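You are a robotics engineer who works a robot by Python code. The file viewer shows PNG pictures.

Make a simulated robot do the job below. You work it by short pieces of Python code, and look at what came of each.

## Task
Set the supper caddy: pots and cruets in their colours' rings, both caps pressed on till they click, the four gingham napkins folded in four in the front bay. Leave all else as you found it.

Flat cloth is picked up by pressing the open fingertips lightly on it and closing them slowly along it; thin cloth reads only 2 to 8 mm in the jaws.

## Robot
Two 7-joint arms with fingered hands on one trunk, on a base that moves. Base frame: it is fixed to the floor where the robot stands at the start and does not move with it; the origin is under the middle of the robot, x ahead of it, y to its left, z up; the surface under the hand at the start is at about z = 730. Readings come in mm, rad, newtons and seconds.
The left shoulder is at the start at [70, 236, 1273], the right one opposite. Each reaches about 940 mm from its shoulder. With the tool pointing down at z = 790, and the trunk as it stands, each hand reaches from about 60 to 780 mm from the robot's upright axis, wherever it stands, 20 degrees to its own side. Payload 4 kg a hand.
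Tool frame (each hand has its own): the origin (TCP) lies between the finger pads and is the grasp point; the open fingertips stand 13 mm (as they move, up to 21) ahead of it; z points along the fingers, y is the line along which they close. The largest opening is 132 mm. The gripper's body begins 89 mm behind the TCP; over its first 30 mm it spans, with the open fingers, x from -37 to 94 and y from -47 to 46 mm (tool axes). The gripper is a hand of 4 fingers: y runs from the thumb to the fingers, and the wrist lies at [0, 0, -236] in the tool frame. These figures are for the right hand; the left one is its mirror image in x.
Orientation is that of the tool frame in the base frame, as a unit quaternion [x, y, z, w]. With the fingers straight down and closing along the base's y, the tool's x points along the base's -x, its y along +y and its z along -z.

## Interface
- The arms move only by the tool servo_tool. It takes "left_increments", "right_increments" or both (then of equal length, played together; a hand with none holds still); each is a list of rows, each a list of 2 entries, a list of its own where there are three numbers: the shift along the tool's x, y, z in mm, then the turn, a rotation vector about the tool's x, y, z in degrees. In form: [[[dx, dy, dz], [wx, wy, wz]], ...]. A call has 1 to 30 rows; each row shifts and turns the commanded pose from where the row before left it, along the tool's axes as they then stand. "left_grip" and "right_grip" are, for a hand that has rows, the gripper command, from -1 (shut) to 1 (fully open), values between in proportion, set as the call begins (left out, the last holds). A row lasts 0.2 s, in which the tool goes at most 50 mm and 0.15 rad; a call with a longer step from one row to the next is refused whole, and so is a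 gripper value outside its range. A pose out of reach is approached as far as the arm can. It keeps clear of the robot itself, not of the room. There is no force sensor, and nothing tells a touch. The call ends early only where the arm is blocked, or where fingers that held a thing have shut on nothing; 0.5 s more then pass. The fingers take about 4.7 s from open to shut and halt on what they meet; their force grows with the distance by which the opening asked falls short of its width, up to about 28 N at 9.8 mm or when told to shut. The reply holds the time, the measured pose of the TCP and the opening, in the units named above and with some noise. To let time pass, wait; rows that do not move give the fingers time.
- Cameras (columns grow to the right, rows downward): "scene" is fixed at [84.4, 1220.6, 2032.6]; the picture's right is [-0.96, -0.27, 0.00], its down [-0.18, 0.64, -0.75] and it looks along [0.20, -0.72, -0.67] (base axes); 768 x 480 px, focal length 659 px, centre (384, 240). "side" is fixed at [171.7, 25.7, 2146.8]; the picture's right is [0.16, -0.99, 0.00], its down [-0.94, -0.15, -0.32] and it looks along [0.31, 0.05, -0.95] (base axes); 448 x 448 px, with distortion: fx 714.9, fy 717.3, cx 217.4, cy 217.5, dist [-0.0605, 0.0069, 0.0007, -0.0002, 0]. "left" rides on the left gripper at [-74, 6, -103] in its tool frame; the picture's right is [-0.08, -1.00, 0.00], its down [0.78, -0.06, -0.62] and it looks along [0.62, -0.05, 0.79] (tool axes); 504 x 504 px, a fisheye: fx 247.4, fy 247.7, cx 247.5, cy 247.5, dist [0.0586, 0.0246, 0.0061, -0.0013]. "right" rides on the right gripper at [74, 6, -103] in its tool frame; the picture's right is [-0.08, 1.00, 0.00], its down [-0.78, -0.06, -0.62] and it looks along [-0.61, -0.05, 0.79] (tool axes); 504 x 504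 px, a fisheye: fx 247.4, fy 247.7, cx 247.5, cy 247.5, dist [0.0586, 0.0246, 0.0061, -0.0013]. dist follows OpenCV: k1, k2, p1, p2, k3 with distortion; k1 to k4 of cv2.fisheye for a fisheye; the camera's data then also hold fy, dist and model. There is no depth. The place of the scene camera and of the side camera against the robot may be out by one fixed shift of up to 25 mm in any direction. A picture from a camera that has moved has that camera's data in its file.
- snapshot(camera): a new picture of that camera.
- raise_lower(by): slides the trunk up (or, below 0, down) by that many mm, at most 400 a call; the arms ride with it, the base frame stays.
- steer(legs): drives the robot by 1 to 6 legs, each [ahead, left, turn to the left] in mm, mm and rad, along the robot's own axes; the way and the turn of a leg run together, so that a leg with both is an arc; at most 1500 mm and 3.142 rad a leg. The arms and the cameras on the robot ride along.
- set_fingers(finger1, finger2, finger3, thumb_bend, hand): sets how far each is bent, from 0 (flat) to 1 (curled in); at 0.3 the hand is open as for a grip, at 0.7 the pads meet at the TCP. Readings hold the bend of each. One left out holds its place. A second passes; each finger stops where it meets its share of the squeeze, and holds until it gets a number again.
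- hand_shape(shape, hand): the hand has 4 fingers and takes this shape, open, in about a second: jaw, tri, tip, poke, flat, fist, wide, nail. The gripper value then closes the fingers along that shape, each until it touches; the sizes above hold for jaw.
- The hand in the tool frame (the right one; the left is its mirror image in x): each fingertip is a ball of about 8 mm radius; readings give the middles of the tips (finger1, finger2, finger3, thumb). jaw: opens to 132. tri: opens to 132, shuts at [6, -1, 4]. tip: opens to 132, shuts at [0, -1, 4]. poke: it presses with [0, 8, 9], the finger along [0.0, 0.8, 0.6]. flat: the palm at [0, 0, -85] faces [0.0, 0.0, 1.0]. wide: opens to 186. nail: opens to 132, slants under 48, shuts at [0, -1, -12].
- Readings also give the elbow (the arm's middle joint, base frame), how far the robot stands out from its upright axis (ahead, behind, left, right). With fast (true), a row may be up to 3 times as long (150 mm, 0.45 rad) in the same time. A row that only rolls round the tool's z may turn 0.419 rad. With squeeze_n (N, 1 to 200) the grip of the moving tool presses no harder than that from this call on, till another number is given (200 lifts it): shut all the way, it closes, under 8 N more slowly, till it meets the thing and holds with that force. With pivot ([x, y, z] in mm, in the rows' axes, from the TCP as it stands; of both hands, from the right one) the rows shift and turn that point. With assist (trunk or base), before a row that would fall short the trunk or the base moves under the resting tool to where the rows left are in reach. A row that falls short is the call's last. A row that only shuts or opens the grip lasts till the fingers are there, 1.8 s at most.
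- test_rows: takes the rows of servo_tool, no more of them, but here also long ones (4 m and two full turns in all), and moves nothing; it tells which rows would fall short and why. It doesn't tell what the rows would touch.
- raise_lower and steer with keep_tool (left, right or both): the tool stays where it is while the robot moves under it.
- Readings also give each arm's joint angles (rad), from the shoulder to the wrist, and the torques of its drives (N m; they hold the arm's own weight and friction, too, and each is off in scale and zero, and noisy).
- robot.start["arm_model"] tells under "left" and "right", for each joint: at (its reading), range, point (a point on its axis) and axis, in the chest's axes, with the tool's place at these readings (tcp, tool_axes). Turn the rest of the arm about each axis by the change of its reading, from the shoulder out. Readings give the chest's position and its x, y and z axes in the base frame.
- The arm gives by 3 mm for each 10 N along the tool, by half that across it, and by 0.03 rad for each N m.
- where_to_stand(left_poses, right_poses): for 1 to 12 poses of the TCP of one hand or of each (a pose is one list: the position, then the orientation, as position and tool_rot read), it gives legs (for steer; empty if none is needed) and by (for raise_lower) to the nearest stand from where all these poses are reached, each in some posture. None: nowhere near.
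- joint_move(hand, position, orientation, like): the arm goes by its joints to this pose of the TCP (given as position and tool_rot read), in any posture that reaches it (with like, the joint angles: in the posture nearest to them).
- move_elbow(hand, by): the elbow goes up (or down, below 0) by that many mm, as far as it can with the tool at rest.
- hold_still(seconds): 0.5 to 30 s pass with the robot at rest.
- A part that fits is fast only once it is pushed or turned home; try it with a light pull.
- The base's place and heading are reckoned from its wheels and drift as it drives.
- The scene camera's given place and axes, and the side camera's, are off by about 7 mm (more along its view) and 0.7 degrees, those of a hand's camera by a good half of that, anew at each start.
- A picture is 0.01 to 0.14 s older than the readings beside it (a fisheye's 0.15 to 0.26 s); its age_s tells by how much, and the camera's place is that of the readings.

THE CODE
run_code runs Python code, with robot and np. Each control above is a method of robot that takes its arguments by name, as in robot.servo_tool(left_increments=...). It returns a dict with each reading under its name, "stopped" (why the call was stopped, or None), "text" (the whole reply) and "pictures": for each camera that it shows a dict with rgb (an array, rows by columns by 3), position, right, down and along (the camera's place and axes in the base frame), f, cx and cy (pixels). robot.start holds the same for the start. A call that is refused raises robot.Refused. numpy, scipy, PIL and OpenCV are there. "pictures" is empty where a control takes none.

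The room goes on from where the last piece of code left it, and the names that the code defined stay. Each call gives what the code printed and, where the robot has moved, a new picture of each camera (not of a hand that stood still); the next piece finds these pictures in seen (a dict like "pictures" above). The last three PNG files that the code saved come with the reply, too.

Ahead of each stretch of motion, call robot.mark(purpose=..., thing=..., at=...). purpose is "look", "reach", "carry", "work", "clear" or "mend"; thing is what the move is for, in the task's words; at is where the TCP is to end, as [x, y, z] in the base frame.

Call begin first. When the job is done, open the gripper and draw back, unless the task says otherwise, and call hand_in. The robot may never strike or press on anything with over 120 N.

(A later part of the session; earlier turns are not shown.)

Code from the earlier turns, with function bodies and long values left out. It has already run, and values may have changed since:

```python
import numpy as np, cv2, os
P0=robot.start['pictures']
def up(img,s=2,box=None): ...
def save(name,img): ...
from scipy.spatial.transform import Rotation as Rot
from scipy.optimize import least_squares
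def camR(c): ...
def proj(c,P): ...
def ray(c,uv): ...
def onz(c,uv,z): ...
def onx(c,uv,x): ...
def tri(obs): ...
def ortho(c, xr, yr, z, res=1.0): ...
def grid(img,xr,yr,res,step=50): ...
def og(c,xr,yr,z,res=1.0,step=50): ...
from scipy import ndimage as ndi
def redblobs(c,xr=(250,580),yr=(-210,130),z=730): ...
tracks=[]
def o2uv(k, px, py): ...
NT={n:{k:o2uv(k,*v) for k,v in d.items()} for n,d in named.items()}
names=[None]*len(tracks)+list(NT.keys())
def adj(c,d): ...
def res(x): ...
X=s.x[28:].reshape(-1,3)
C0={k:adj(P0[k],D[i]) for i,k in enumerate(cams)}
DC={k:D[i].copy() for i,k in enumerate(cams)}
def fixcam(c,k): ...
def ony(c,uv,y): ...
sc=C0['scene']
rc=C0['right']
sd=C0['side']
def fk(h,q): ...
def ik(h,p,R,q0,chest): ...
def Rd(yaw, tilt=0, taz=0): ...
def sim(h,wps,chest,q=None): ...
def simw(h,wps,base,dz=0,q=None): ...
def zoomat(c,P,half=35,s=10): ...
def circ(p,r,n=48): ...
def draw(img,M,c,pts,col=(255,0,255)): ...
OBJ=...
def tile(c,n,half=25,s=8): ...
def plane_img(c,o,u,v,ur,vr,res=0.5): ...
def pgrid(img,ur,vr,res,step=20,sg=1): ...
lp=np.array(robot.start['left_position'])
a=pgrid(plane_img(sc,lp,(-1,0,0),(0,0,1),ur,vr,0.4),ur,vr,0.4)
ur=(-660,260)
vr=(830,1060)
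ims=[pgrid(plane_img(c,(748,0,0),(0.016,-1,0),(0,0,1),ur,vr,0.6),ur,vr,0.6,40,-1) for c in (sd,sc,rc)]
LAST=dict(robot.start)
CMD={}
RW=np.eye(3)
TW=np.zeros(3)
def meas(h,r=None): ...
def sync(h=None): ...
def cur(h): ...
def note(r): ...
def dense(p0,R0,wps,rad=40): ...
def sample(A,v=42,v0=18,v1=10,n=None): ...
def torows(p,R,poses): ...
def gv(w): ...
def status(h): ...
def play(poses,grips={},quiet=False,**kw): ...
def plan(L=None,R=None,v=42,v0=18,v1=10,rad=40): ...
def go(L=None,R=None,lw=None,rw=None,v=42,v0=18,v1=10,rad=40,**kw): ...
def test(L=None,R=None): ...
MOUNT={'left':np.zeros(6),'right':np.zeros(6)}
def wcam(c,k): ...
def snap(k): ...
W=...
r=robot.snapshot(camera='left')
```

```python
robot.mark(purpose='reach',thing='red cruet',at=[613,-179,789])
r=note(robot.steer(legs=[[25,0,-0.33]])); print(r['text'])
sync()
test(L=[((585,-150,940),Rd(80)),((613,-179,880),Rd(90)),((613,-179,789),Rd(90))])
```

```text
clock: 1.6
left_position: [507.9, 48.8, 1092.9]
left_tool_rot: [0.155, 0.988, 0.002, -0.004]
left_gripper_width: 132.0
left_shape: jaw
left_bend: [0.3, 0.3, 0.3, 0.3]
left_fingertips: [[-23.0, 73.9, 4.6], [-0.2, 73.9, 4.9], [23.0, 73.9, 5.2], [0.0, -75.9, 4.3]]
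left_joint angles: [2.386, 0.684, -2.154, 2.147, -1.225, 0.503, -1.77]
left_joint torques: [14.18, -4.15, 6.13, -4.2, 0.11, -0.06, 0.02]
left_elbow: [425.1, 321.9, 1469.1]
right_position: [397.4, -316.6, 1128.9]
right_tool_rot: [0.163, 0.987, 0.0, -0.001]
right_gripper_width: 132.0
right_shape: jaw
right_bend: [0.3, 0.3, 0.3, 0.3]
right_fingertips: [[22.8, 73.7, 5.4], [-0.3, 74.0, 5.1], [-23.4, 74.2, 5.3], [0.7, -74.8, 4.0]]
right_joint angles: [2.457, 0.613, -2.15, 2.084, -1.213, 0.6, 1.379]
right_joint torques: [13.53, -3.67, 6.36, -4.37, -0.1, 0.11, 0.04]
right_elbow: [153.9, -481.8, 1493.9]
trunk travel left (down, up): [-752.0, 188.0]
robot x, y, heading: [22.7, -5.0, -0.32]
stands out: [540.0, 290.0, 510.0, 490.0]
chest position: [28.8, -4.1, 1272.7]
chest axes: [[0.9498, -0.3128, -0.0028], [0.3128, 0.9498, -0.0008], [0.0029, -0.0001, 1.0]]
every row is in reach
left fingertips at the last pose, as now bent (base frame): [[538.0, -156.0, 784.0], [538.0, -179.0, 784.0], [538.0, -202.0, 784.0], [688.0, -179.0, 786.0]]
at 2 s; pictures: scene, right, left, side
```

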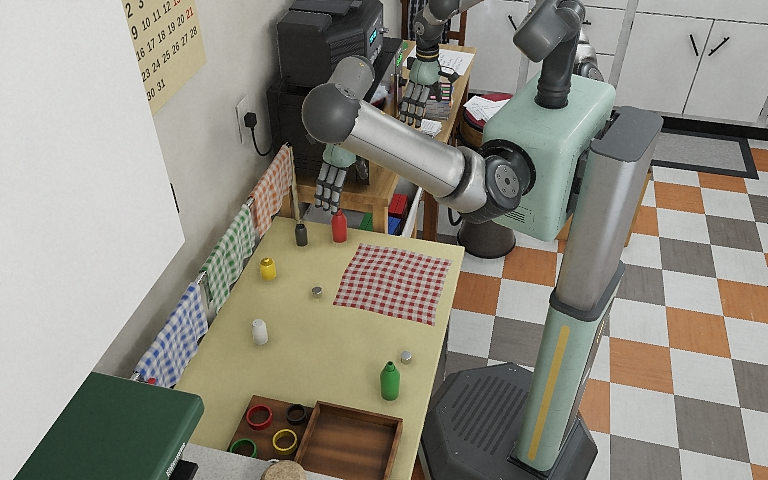

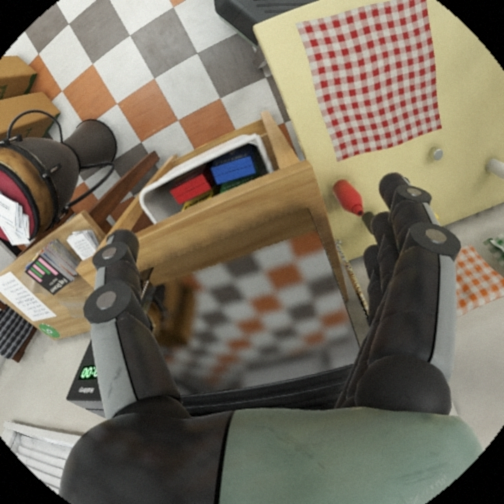

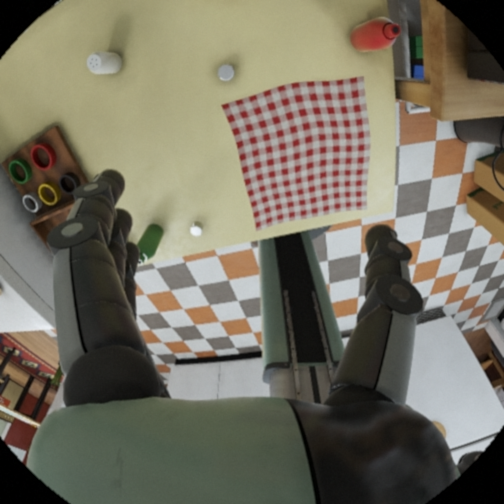

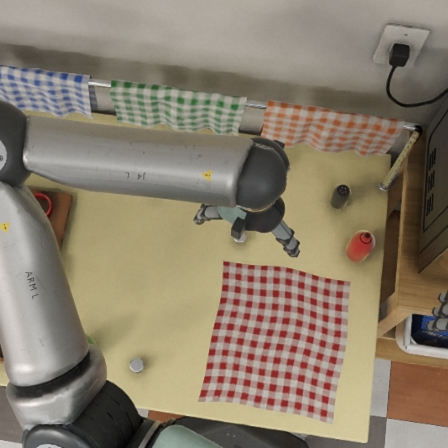

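```python
SQ=X[:len(tracks)].copy()
PT={n:X[names.index(n)].copy() for n in NT}
for h in('left','right'):
    Rt=Rot.from_quat(robot.start[h+'_tool_rot']).as_matrix(); MOUNT[h]=np.concatenate([Rt.T@DC[h][:3]*0,Rt.T@DC[h][3:]])
def sqobs(c,thr=9):
    b=redblobs(c,z=728.5); P_=[];U=[]
    for p in SQ:
        d=np.linalg.norm(b[:,:2]-p[:2],axis=1); i=d.argmin()
        if d[i]<thr: P_.append(p); U.append(proj(c,b[i])[0])
    return np.array(P_),np.array(U)
def pnp(c,P_,U,rs=0.004):
    s=least_squares(lambda d:np.concatenate([(proj(adj(c,d),P_)-U).ravel()/0.5,d[3:]/rs]),np.zeros(6),loss='soft_l1',x_scale=[1,1,1,.003,.003,.003])
    return s.x,np.sqrt(np.mean(s.fun[:-3]**2))*0.5
for h in('left','right'):
    c=wcam(seen[h],h); P_,U=sqobs(c); d,e=pnp(c,P_,U); print(h,len(P_),d[:3],np.degrees(d[3:]).round(2).tolist(),e)
LOG=[]
go(L=[((590,-150,950),Rd(75)),((613,-179,875),Rd(90))],lw=78)
c=snap('left'); P_,U=sqobs(c); d,e=pnp(c,P_,U); print(len(P_),d[:3],np.degrees(d[3:]).round(2).tolist(),e)
print(LAST['left_fingertips'])
def overlay(c,objs,s=2.5,tips='left',extra=[]):
    M=np.array([[s,0,s/2-.5],[0,s,s/2-.5]]); im=cv2.warpAffine(c['rgb'],M,(int(c['rgb'].shape[1]*s),int(c['rgb'].shape[0]*s)),flags=cv2.INTER_CUBIC)
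    for n in objs:
        (x,y),pr=OBJ[n][:2]; zb=OBJ[n][2] if len(OBJ[n])>2 else 727
        for hh,r_ in pr: draw(im,M,c,circ((x,y,zb+hh),r_))
    for pts in extra: draw(im,M,c,pts,(0,255,255))
    if tips and 'tool' in c:
        p,R=c['tool']
        for t in LAST[tips+'_fingertips']:
            w=p+R@np.array(t); dd=w-c['position']; dd/=np.linalg.norm(dd); a=np.cross(dd,c['right']); a/=np.linalg.norm(a); b=np.cross(dd,a); an=np.linspace(0,2*np.pi,40)[:,None]
            draw(im,M,c,w+8*(np.cos(an)*a+np.sin(an)*b),(255,255,0))
    return im
save('a.png',overlay(c,['red','pep']))
```

```text
left 80 [-0.5 -4.4  4.2] [0.07, -0.02, -0.29] 0.0942012229804788
right 79 [-0.4 -2.2  0.4] [0.01, -0.03, -0.1] 0.08941815497528745
left at [ 613.1 -179.6  875.6] off cmd [ 0.1 -0.6  0.6] ang 0.2 w 77.6 bend [0.47, 0.47, 0.47, 0.48] q [1.65, 0.0, -2.06, 1.07, -1.17, 0.3, -0.15] elb [487.0, 65.0, 1286.0] t 6.0
Traceback (most recent call last):
  File "code12", line 19, in <module>
    c=snap('left'); P_,U=sqobs(c); d,e=pnp(c,P_,U); print(len(P_),d[:3],np.degrees(d[3:]).round(2).tolist(),e)
                                       ~~~^^^^^^^^
  File "code12", line 13, in pnp
    s=least_squares(lambda d:np.concatenate([(proj(adj(c,d),P_)-U).ravel()/0.5,d[3:]/rs]),np.zeros(6),loss='soft_l1',x_scale=[1,1,1,.003,.003,.003])
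  File "code12", line 13, in <lambda>
    s=least_squares(lambda d:np.concatenate([(proj(adj(c,d),P_)-U).ravel()/0.5,d[3:]/rs]),np.zeros(6),loss='soft_l1',x_scale=[1,1,1,.003,.003,.003])
                                              ~~~~^^^^^^^^^^^^^
  File "code2", line 7, in proj
    P=np.atleast_2d(np.asarray(P,float)); X=(P-c['position'])@camR(c)
                                             ~^~~~~~~~~~~~~~
ValueError: operands could not be broadcast together with shapes (1,0) (3,)
at 6 s; pictures: scene, left, side
```

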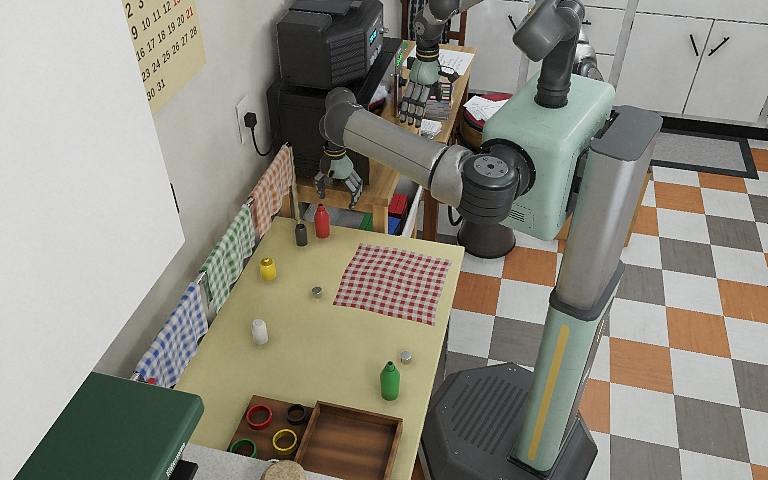

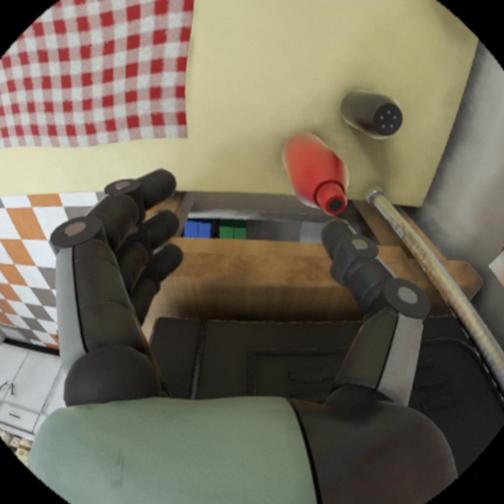

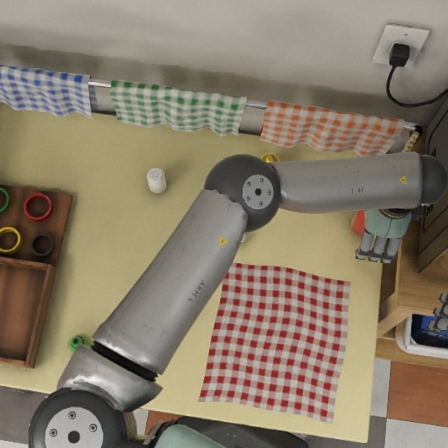

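```python
def overlay(c,objs,s=2.5,tips='left',extra=[]):
    M=np.array([[s,0,s/2-.5],[0,s,s/2-.5]]); im=cv2.warpAffine(c['rgb'],M,(int(c['rgb'].shape[1]*s),int(c['rgb'].shape[0]*s)),flags=cv2.INTER_CUBIC)
    for n in objs:
        (x,y),pr=OBJ[n][:2]; zb=OBJ[n][2] if len(OBJ[n])>2 else 727
        for hh,r_ in pr: draw(im,M,c,circ((x,y,zb+hh),r_))
    for pts in extra: draw(im,M,c,pts,(0,255,255))
    if tips and 'tool' in c:
        p,R=c['tool']
        for t in LAST[tips+'_fingertips']:
            w=p+R@np.array(t); dd=w-c['position']; dd/=np.linalg.norm(dd); a=np.cross(dd,c['right']); a/=np.linalg.norm(a); b=np.cross(dd,a); an=np.linspace(0,2*np.pi,40)[:,None]
            draw(im,M,c,w+8*(np.cos(an)*a+np.sin(an)*b),(255,255,0))
    return im
c=snap('left'); s1=snap('scene'); d1=snap('side')
print(LAST['left_fingertips'])
save('a.png',overlay(c,['red','pep'],extra=[circ(p,2,8) for p in SQ]))
save('b.png',overlay(s1,list(OBJ),4,None)[700:1750,850:1950])
save('c.png',og(c,(350,850),(-300,50),728,0.5))
print(len(redblobs(c,z=728.5)))
```

```text
[[-23.3, 46.0, 5.8], [-0.1, 45.9, 6.3], [23.8, 46.3, 5.9], [0.3, -47.4, 3.9]]
39
at 6 s; pictures: a.png, b.png, c.png
```

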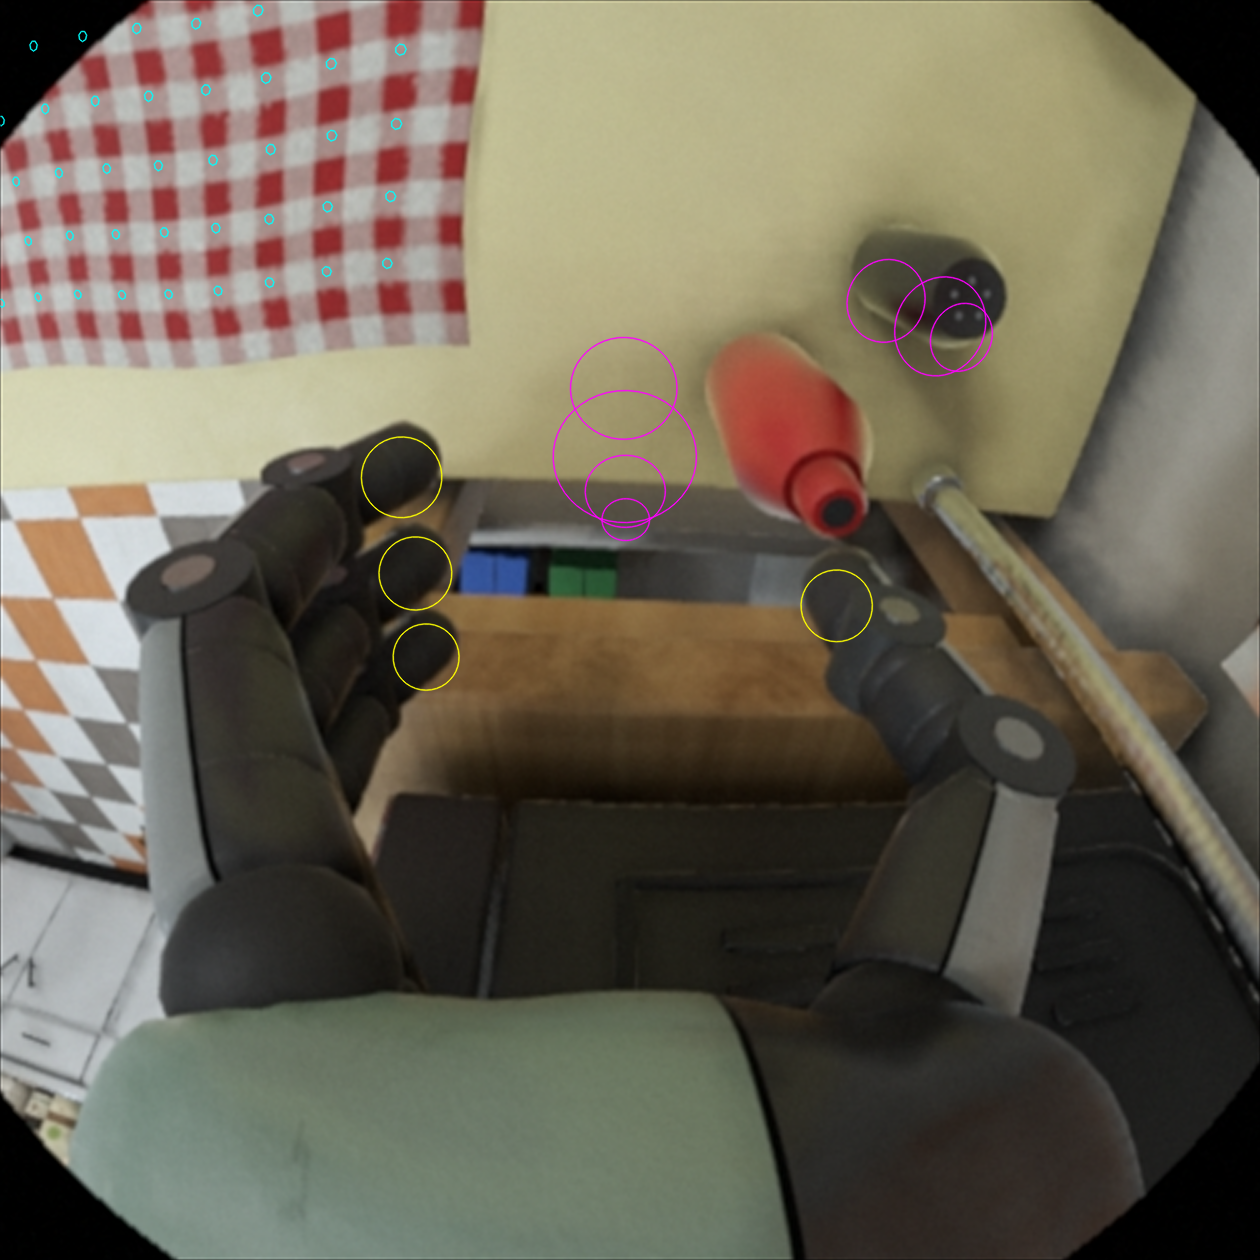

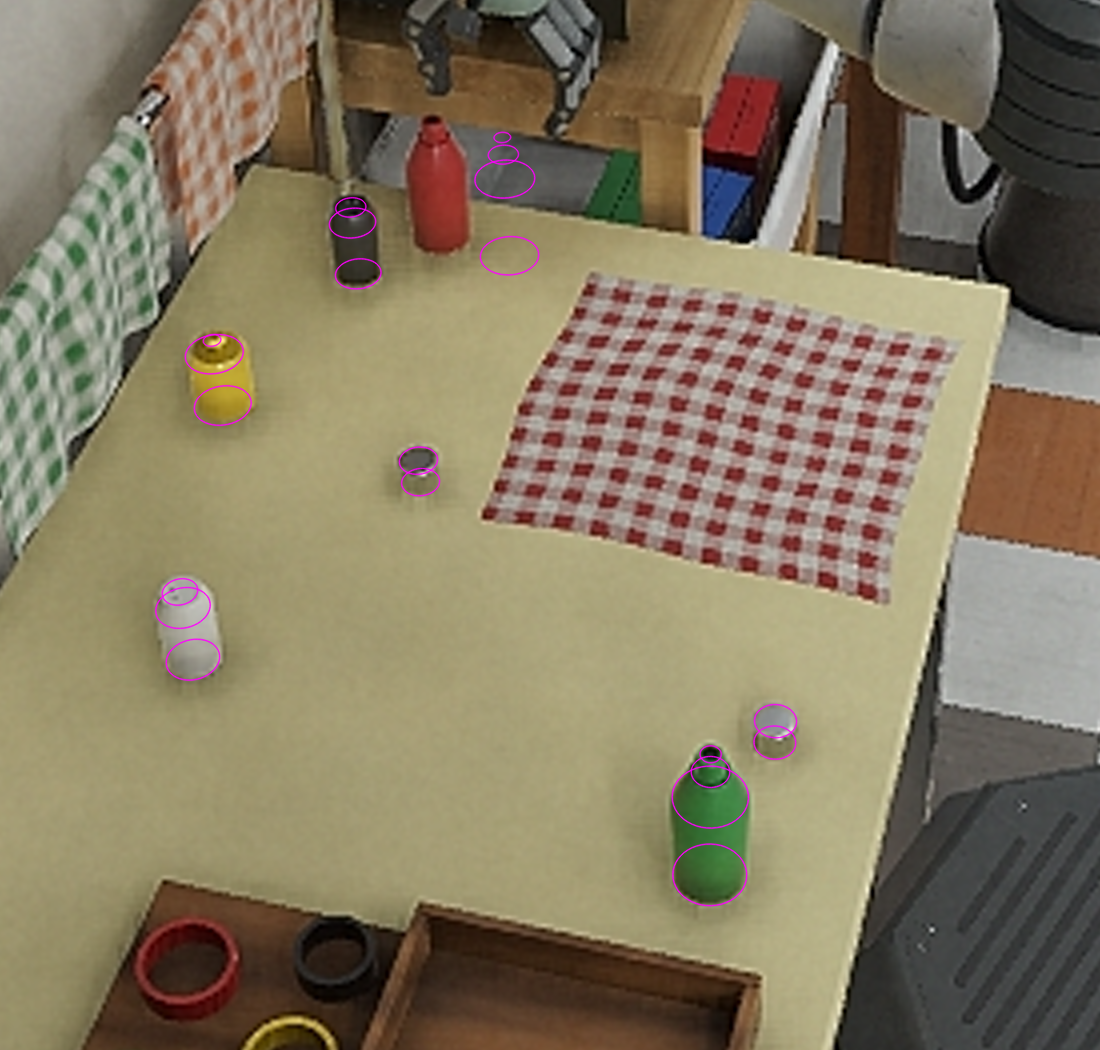

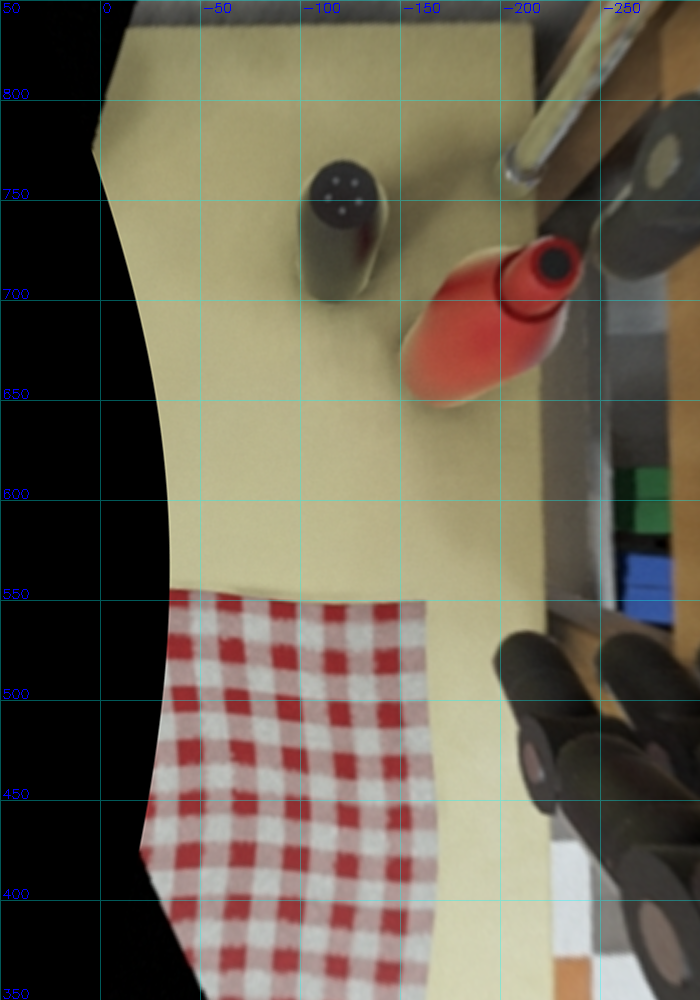

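```python
def rawcam(c,k='left'):
    # undo the mount correction -> told camera in the world frame
    Rt=c['tool'][1]; d=MOUNT[k]; c2=adj(c,np.concatenate([-Rt@d[:3],-Rt@d[3:]])); return c2
cc=adj(c,np.array([0,-12,0,0,0,0.])); P_,U=sqobs(cc)
P_=np.vstack([P_,PT['pep'],PT['postbase'],PT['tabFR']]); U=np.vstack([U,np.array([[969,298],[936,488],[1055,517]])/2.5-0.3])
d,e=pnp(c,P_,U,0.01); print(len(P_),d[:3],np.degrees(d[3:]).round(2).tolist(),e)
cp=adj(c,d)
tipuv=np.array([839,511])/2.5-0.3
print('red tip',tri([(cp,tipuv),(s1,((850+432)/4-.37,(700+121)/4-.37))]),onz(cp,tipuv,841))
VIEWS=[dict(c=rawcam(c),P=P_,U=U,odo=1)]
im=overlay(c,[],6)[950:1750,700:2300]; 
save('a.png',(255*(im/255.)**0.55).astype(np.uint8))
c0=dict(P0['left']); c0['tool']=(np.array(robot.start['left_position']),Rot.from_quat(robot.start['left_tool_rot']).as_matrix())
ft=LAST['left_fingertips']; LAST['left_fingertips']=[[-23,74,5],[0,74,5],[23,74,5],[0,-76,4]]
im=overlay(c0,[],4)[600:1200,200:1800]; LAST['left_fingertips']=ft
save('b.png',(255*(im/255.)**0.55).astype(np.uint8))
```

```text
30 [  1.5 -12.6   1.9] [0.1, 0.4, -0.29] 0.3004338003440568
red tip (array([ 670.1, -186.4,  838.3]), [np.float64(0.08446589075457733), np.float64(0.08446589075460263)]) [ 669.  -185.1  841. ]
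at 6 s; pictures: a.png, b.png
```

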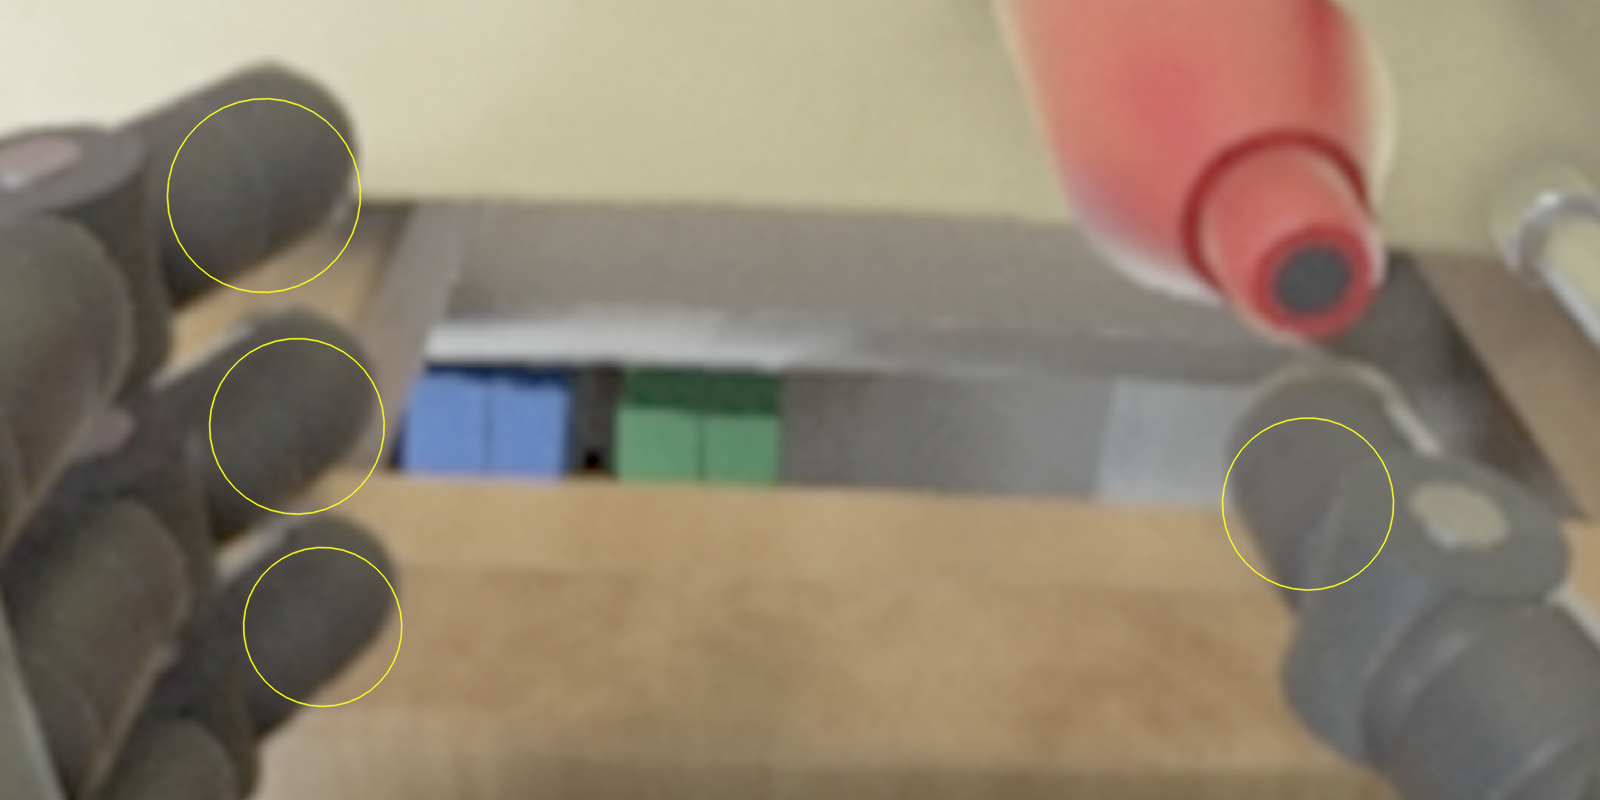

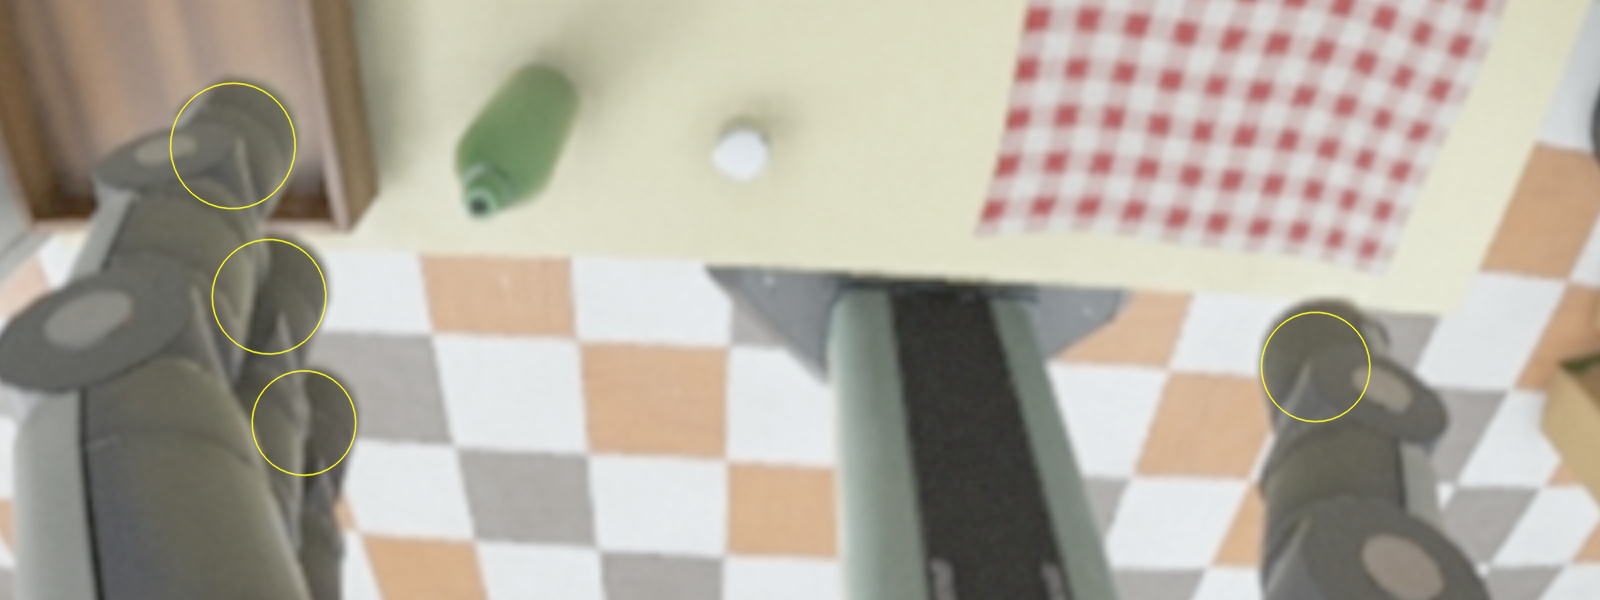

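```python
OBJ['red']=((669.5,-185.7),OBJ['red'][1])
TW=np.array([0.,-4.,0.])
test(L=[((668.5,-179,872),Rd(90)),((668.5,-179,789),Rd(90))])
robot.mark(purpose='reach',thing='red cruet',at=[668,-176,789])
go(L=[((668.5,-179,872),Rd(90)),((668.5,-179,835),Rd(90))],rad=14)
c=snap('left')
save('a.png',overlay(c,['red','pep'],extra=[circ(p,2,8) for p in SQ]))
```

```text
every row is in reach
left fingertips at the last pose, as now bent (base frame): [[622.0, -152.0, 784.0], [622.0, -175.0, 784.0], [622.0, -198.0, 784.0], [716.0, -175.0, 786.0]]
left at [ 668.3 -179.   835.5] off cmd [-0.2  0.   0.5] ang 0.3 w 77.6 bend [0.47, 0.47, 0.47, 0.48] q [1.53, -0.15, -2.24, 0.62, -1.11, 0.49, -0.35] elb [463.0, 20.0, 1239.0] t 8.0
at 8 s; pictures: scene, left, side, a.png
```

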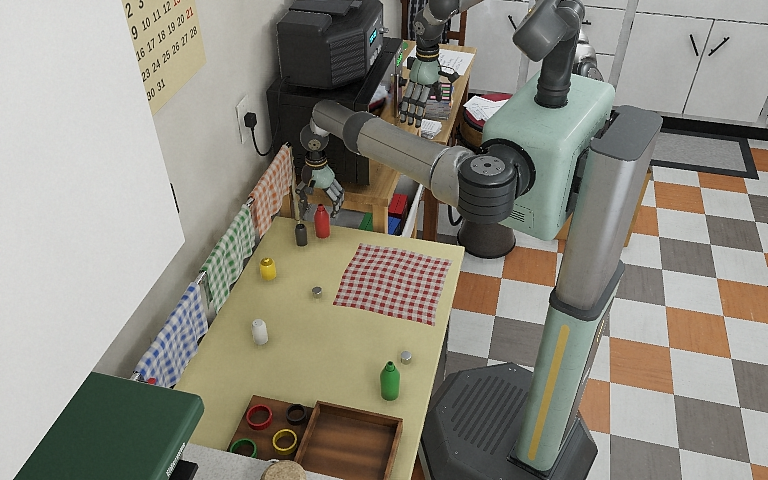

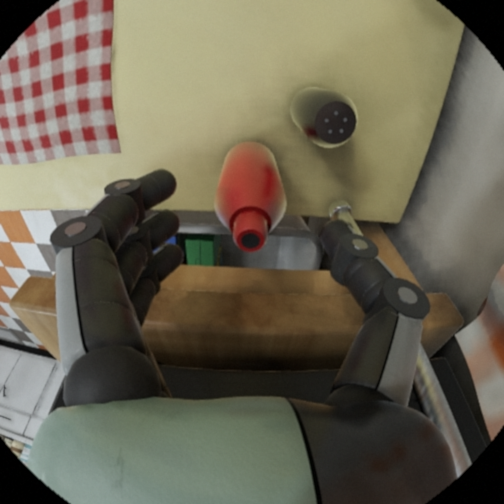

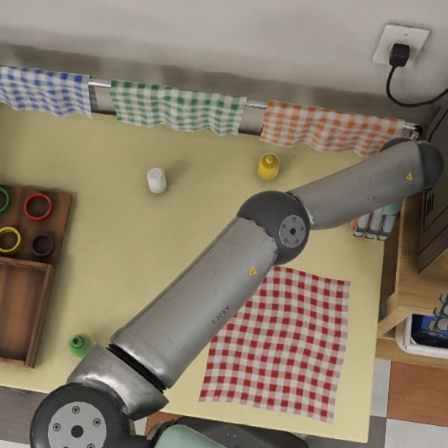

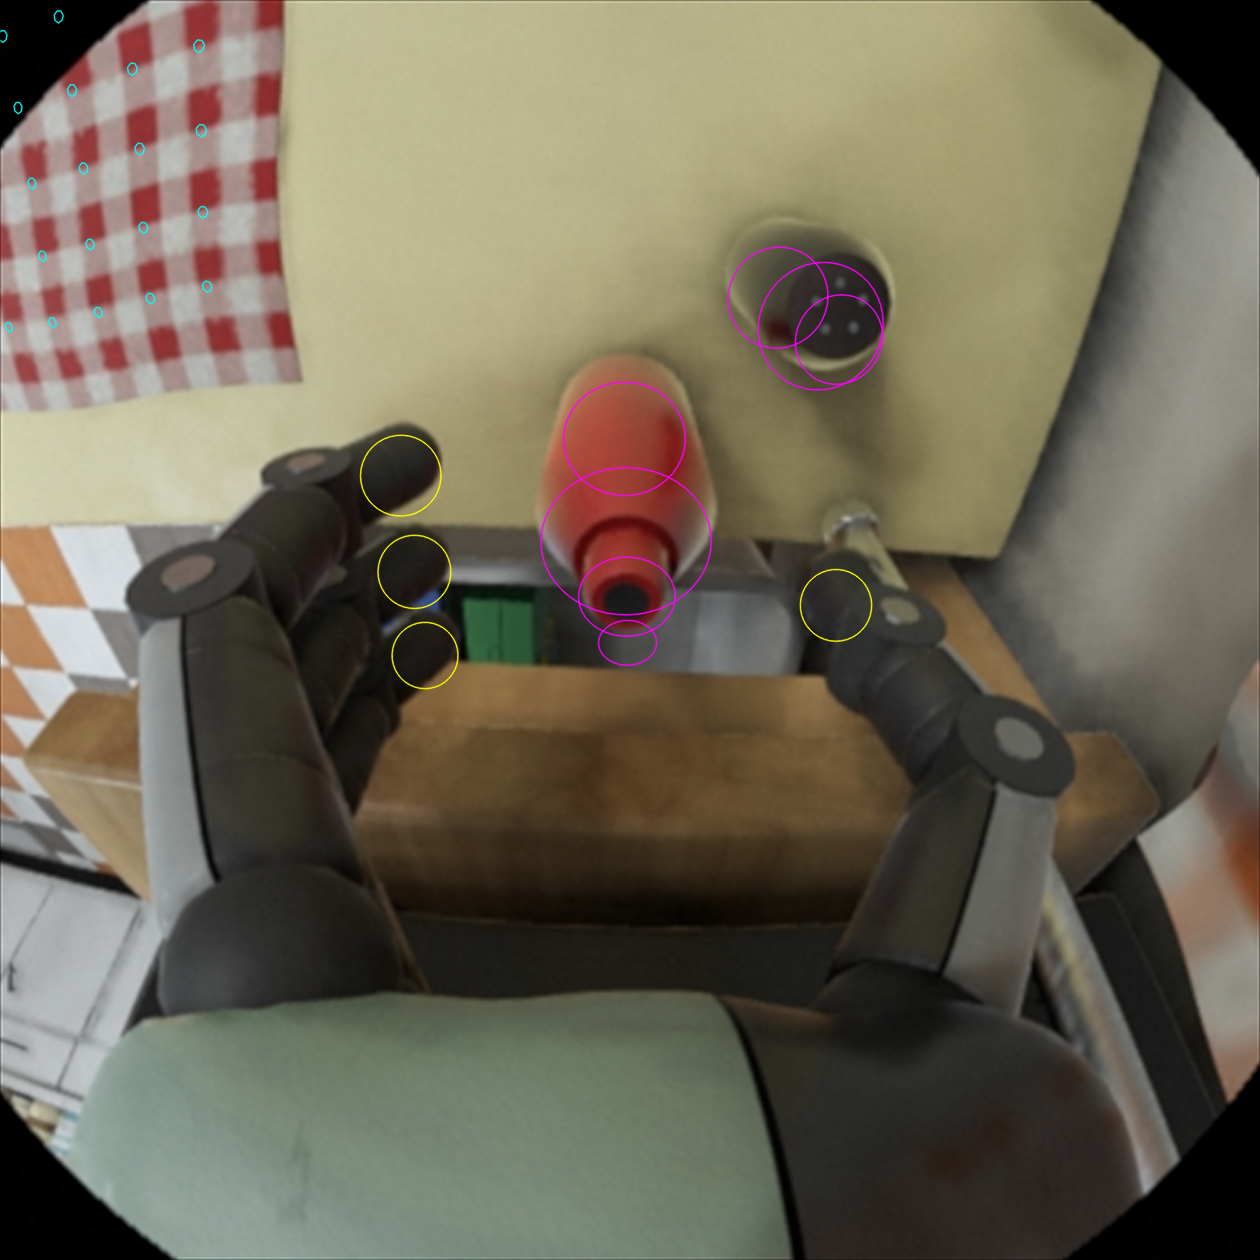

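```python
print(onz(c,np.array([627,597])/2.5-.3,839),onz(c,np.array([627,597])/2.5-.3,836))
def grip(h,w,sq=None,n=1):
    kw={h+'_increments':[[[0,0,0],[0,0,0]]]*n,h+'_grip':gv(w)}
    if sq is not None: kw['squeeze_n']=sq
    r=note(robot.servo_tool(**kw)); print(h,'grip ->',r[h+'_gripper_width'],r[h+'_bend'],r['stopped'],'t',r['clock']); return r
go(L=[((668.5,-178,789),Rd(90))],lw=66)
grip('left',0,12)
print(LAST['left_fingertips'])
c=snap('left'); save('a.png',overlay(c,['red']))
```

```text
[ 668.7 -175.5  839. ] [ 668.9 -177.6  836. ]
left at [ 668.1 -178.2  789.7] off cmd [-0.4 -0.2  0.7] ang 0.3 w 62.4 bend [0.51, 0.51, 0.51, 0.51] q [1.41, -0.23, -2.36, 0.45, -1.03, 0.57, -0.35] elb [444.0, 1.0, 1198.0] t 9.1
left grip -> 32.8 [0.71, 0.58, 0.61, 0.57] None t 12.2
[[-23.9, 7.3, 5.3], [1.0, 28.0, 4.7], [23.1, 22.9, 4.8], [-0.1, -29.8, 2.9]]
at 12 s; pictures: scene, left, side, a.png
```

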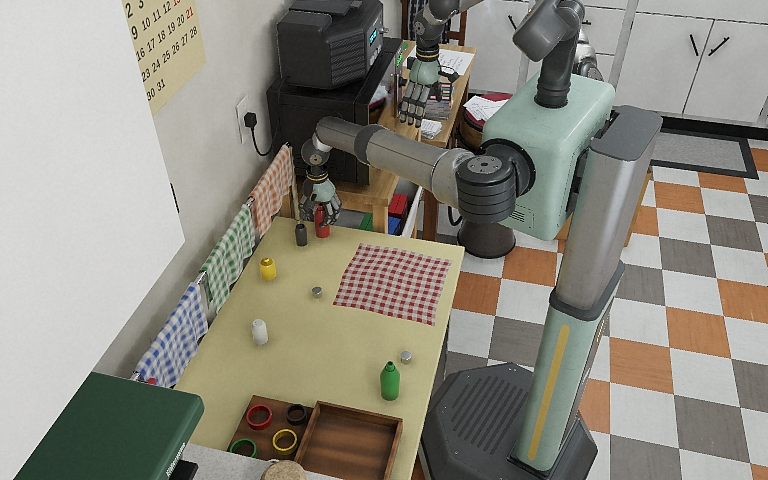

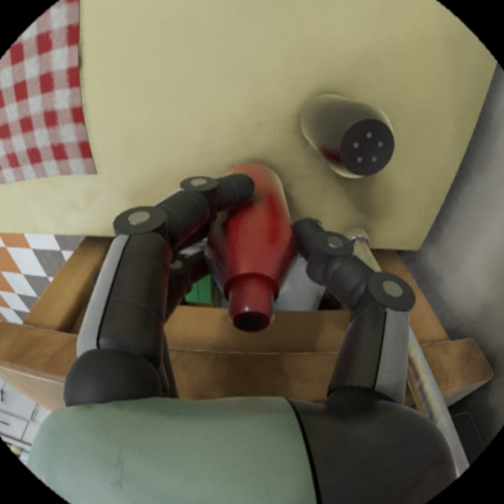

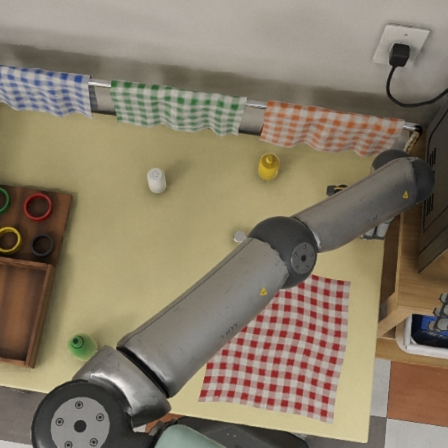

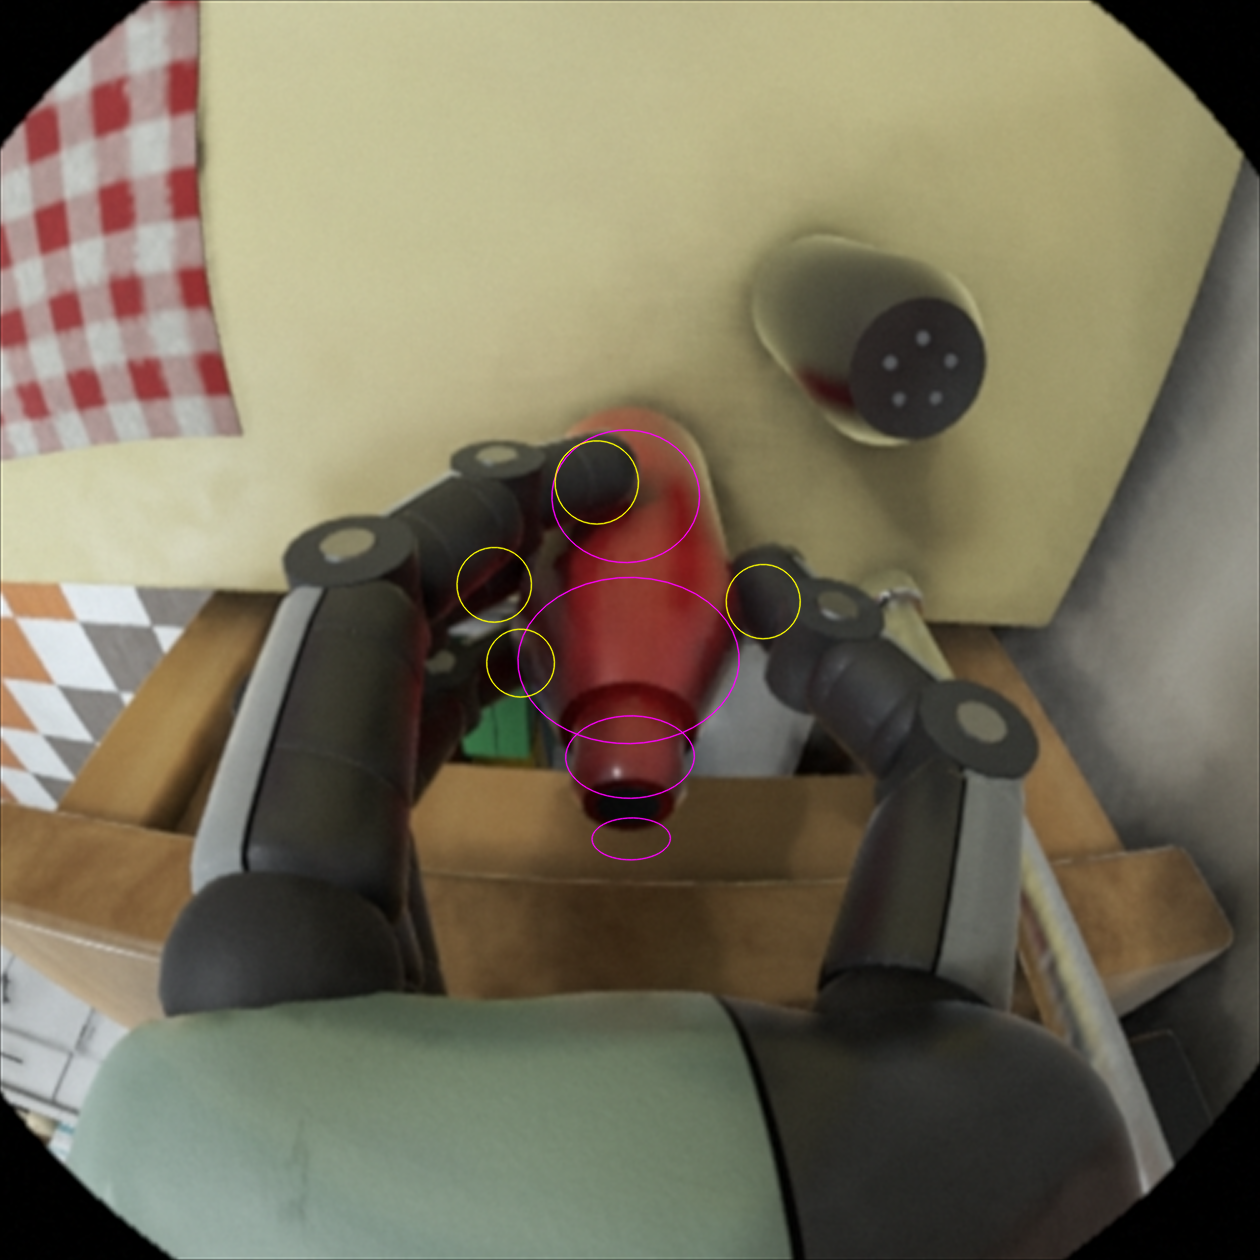

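```python
HELDPIC=c
RING={'green':(583,570,25.5,29.5),'red':(585,479,25.5,29.5),'white':(504,595,20.5,24.5),'yellow':(505.5,523,23.5,27.5),'black':(507.5,450.3,20.5,24.5)}
wp=[((666,-178,875),Rd(90)),((610,-60,890),Rd(105)),((585,400,870),Rd(172)),((581,478,842),Rd(180))]
test(L=wp)
robot.mark(purpose='carry',thing='red cruet',at=[581,483,801])
go(L=wp)
c=snap('left')
def ringpts(): return [circ((x,y,760),r) for x,y,ri,ro in RING.values() for r in (ri,ro)]
save('a.png',overlay(c,[],extra=ringpts()))
print(LAST['left_fingertips'])
```

```text
every row is in reach
left fingertips at the last pose, as now bent (base frame): [[557.0, 474.0, 838.0], [580.0, 453.0, 838.0], [603.0, 459.0, 838.0], [580.0, 511.0, 840.0]]
left at [579.8 476.7 842.9] off cmd [-1.2 -1.3  0.9] ang 0.3 w 30.8 bend [0.71, 0.58, 0.61, 0.58] q [1.63, 1.53, -2.02, 1.48, -1.18, 0.04, 0.28] elb [315.0, 512.0, 1265.0] t 17.6
[[-22.8, 5.6, 6.3], [1.0, 28.0, 4.7], [23.1, 22.9, 4.8], [-0.5, -29.3, 2.5]]
at 18 s; pictures: scene, left, side, a.png
```

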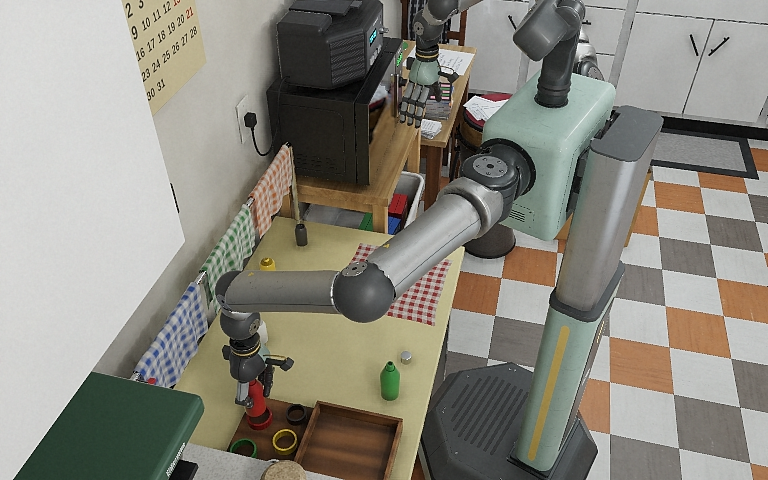

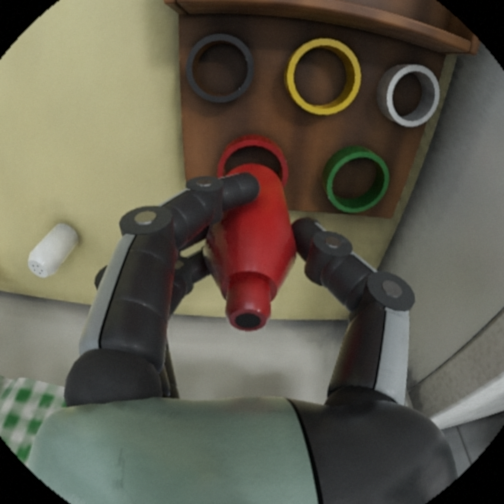

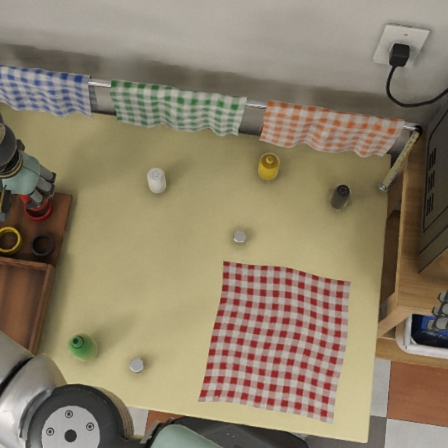

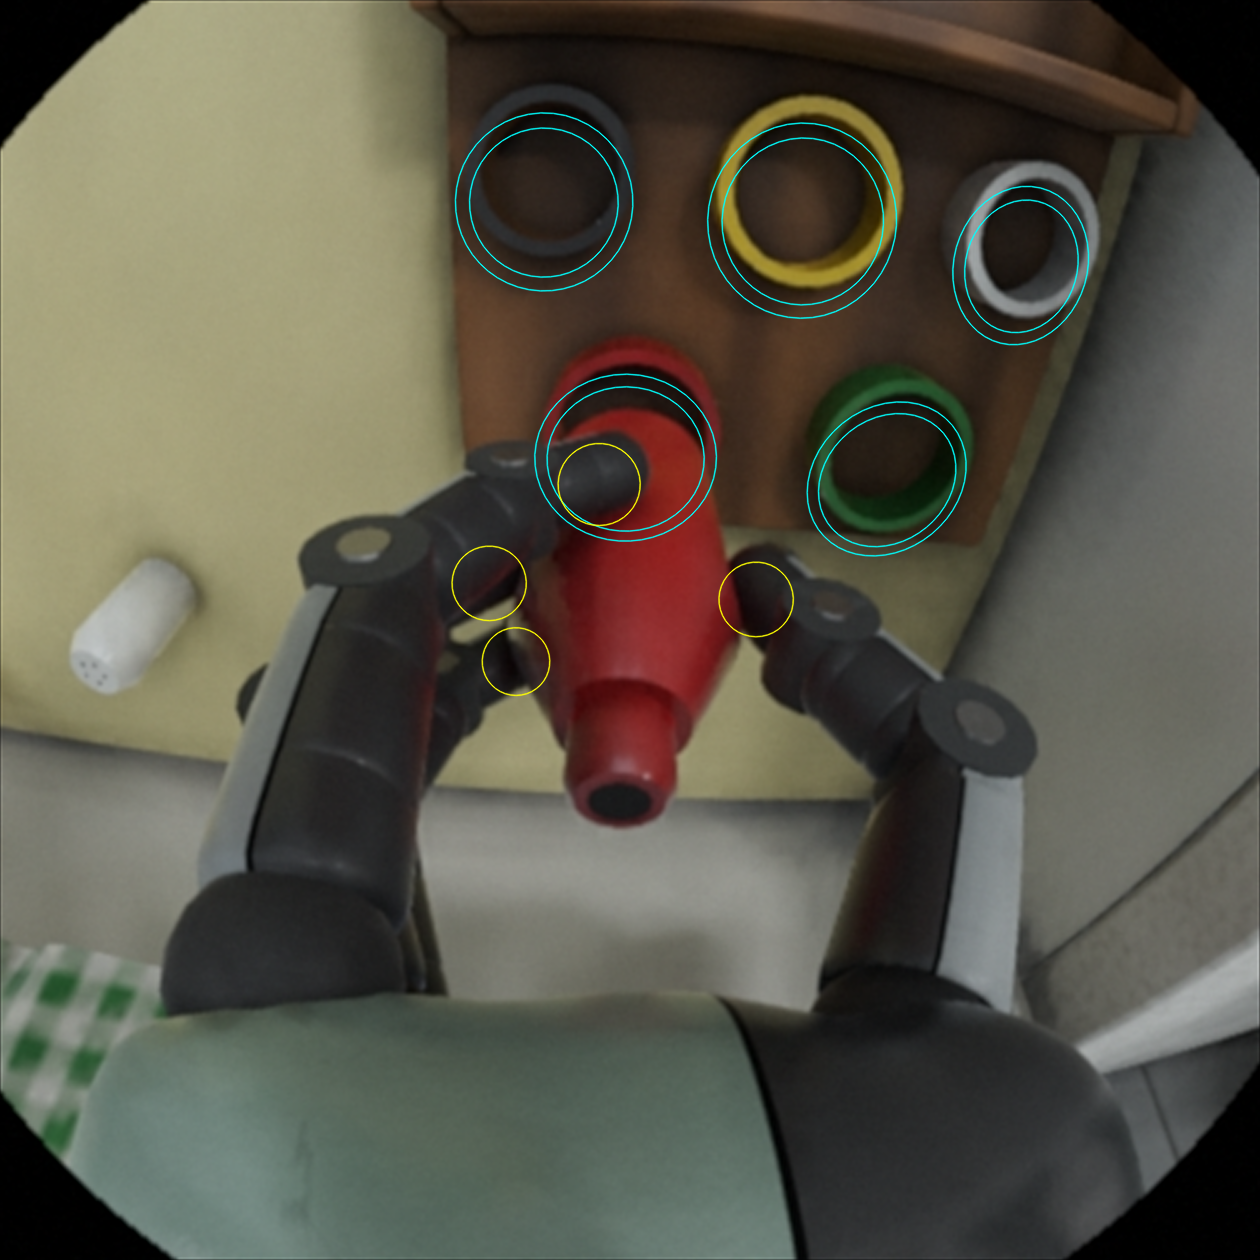

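```python
def samp(img,uv):
    return np.stack([ndi.map_coordinates(img[...,i].astype(float),[uv[:,1],uv[:,0]],order=1,mode='nearest') for i in range(3)],1)
def ringscore(c,x,y,z,rm,w=1.9,n=72,mask=None):
    g=c['rgb']; 
    def at(r): return samp(g,proj(c,circ((x,y,z),r,n)))
    a=at(rm); s=np.linalg.norm(at(rm+w-0.8)-at(rm+w+0.8),axis=1)+np.linalg.norm(at(rm-w+0.8)-at(rm-w-0.8),axis=1)
    return np.sqrt(s).mean()
from scipy.optimize import minimize
def fitring(c,x,y,rm,z=760,span=12):
    best=max((ringscore(c,x+dx,y+dy,z,rm),dx,dy) for dx in np.arange(-span,span+.1,1.5) for dy in np.arange(-span,span+.1,1.5))
    s=minimize(lambda v:-ringscore(c,v[0],v[1],z,v[2]),[x+best[1],y+best[2],rm],method='Nelder-Mead',options=dict(initial_simplex=np.array([x+best[1],y+best[2],rm])+np.vstack([np.zeros(3),np.eye(3)*0.7])))
    return s.x,-s.fun
for n,(x,y,ri,ro) in RING.items():
    if n!='red':
        v,sc_=fitring(c,x,y,(ri+ro)/2); print(n,v,v[:2]-(x,y),round(sc_,1))
f=lambda u,v,z:onz(c,np.array([u,v])/2.5-.3,z)
print('ring inner front',f(635,364,760),'outer L',f(553,395,760),'outer R',f(719,420,760))
print('cruet front',f(632,408,782),'tip',f(621,801,842.9-62+112))
im=ortho(c,(470,640),(410,630),760,0.2); save('a.png',grid(im,(470,640),(410,630),0.2,10))
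im=ortho(c,(520,660),(420,540),782,0.15); save('b.png',grid(im,(520,660),(420,540),0.15,10))
s1=snap('scene'); im,M=zoomat(s1,(585,479,800),45,10); save('c.png',im)
```

```text
green [575.9 570.7  27.3] [-7.1  0.7] 7.0
white [497.4 597.8  23.1] [-6.6  2.8] 11.1
yellow [499.3 524.9  26. ] [-6.2  1.9] 11.1
black [501.1 452.   22.9] [-6.4  1.7] 5.8
ring inner front [552.3 479.4 760. ] outer L [563.8 455.1 760. ] outer R [567.8 507.2 760. ]
cruet front [559.1 478.6 782. ] tip [579.8 477.  892.9]
at 18 s; pictures: a.png, b.png, c.png
```

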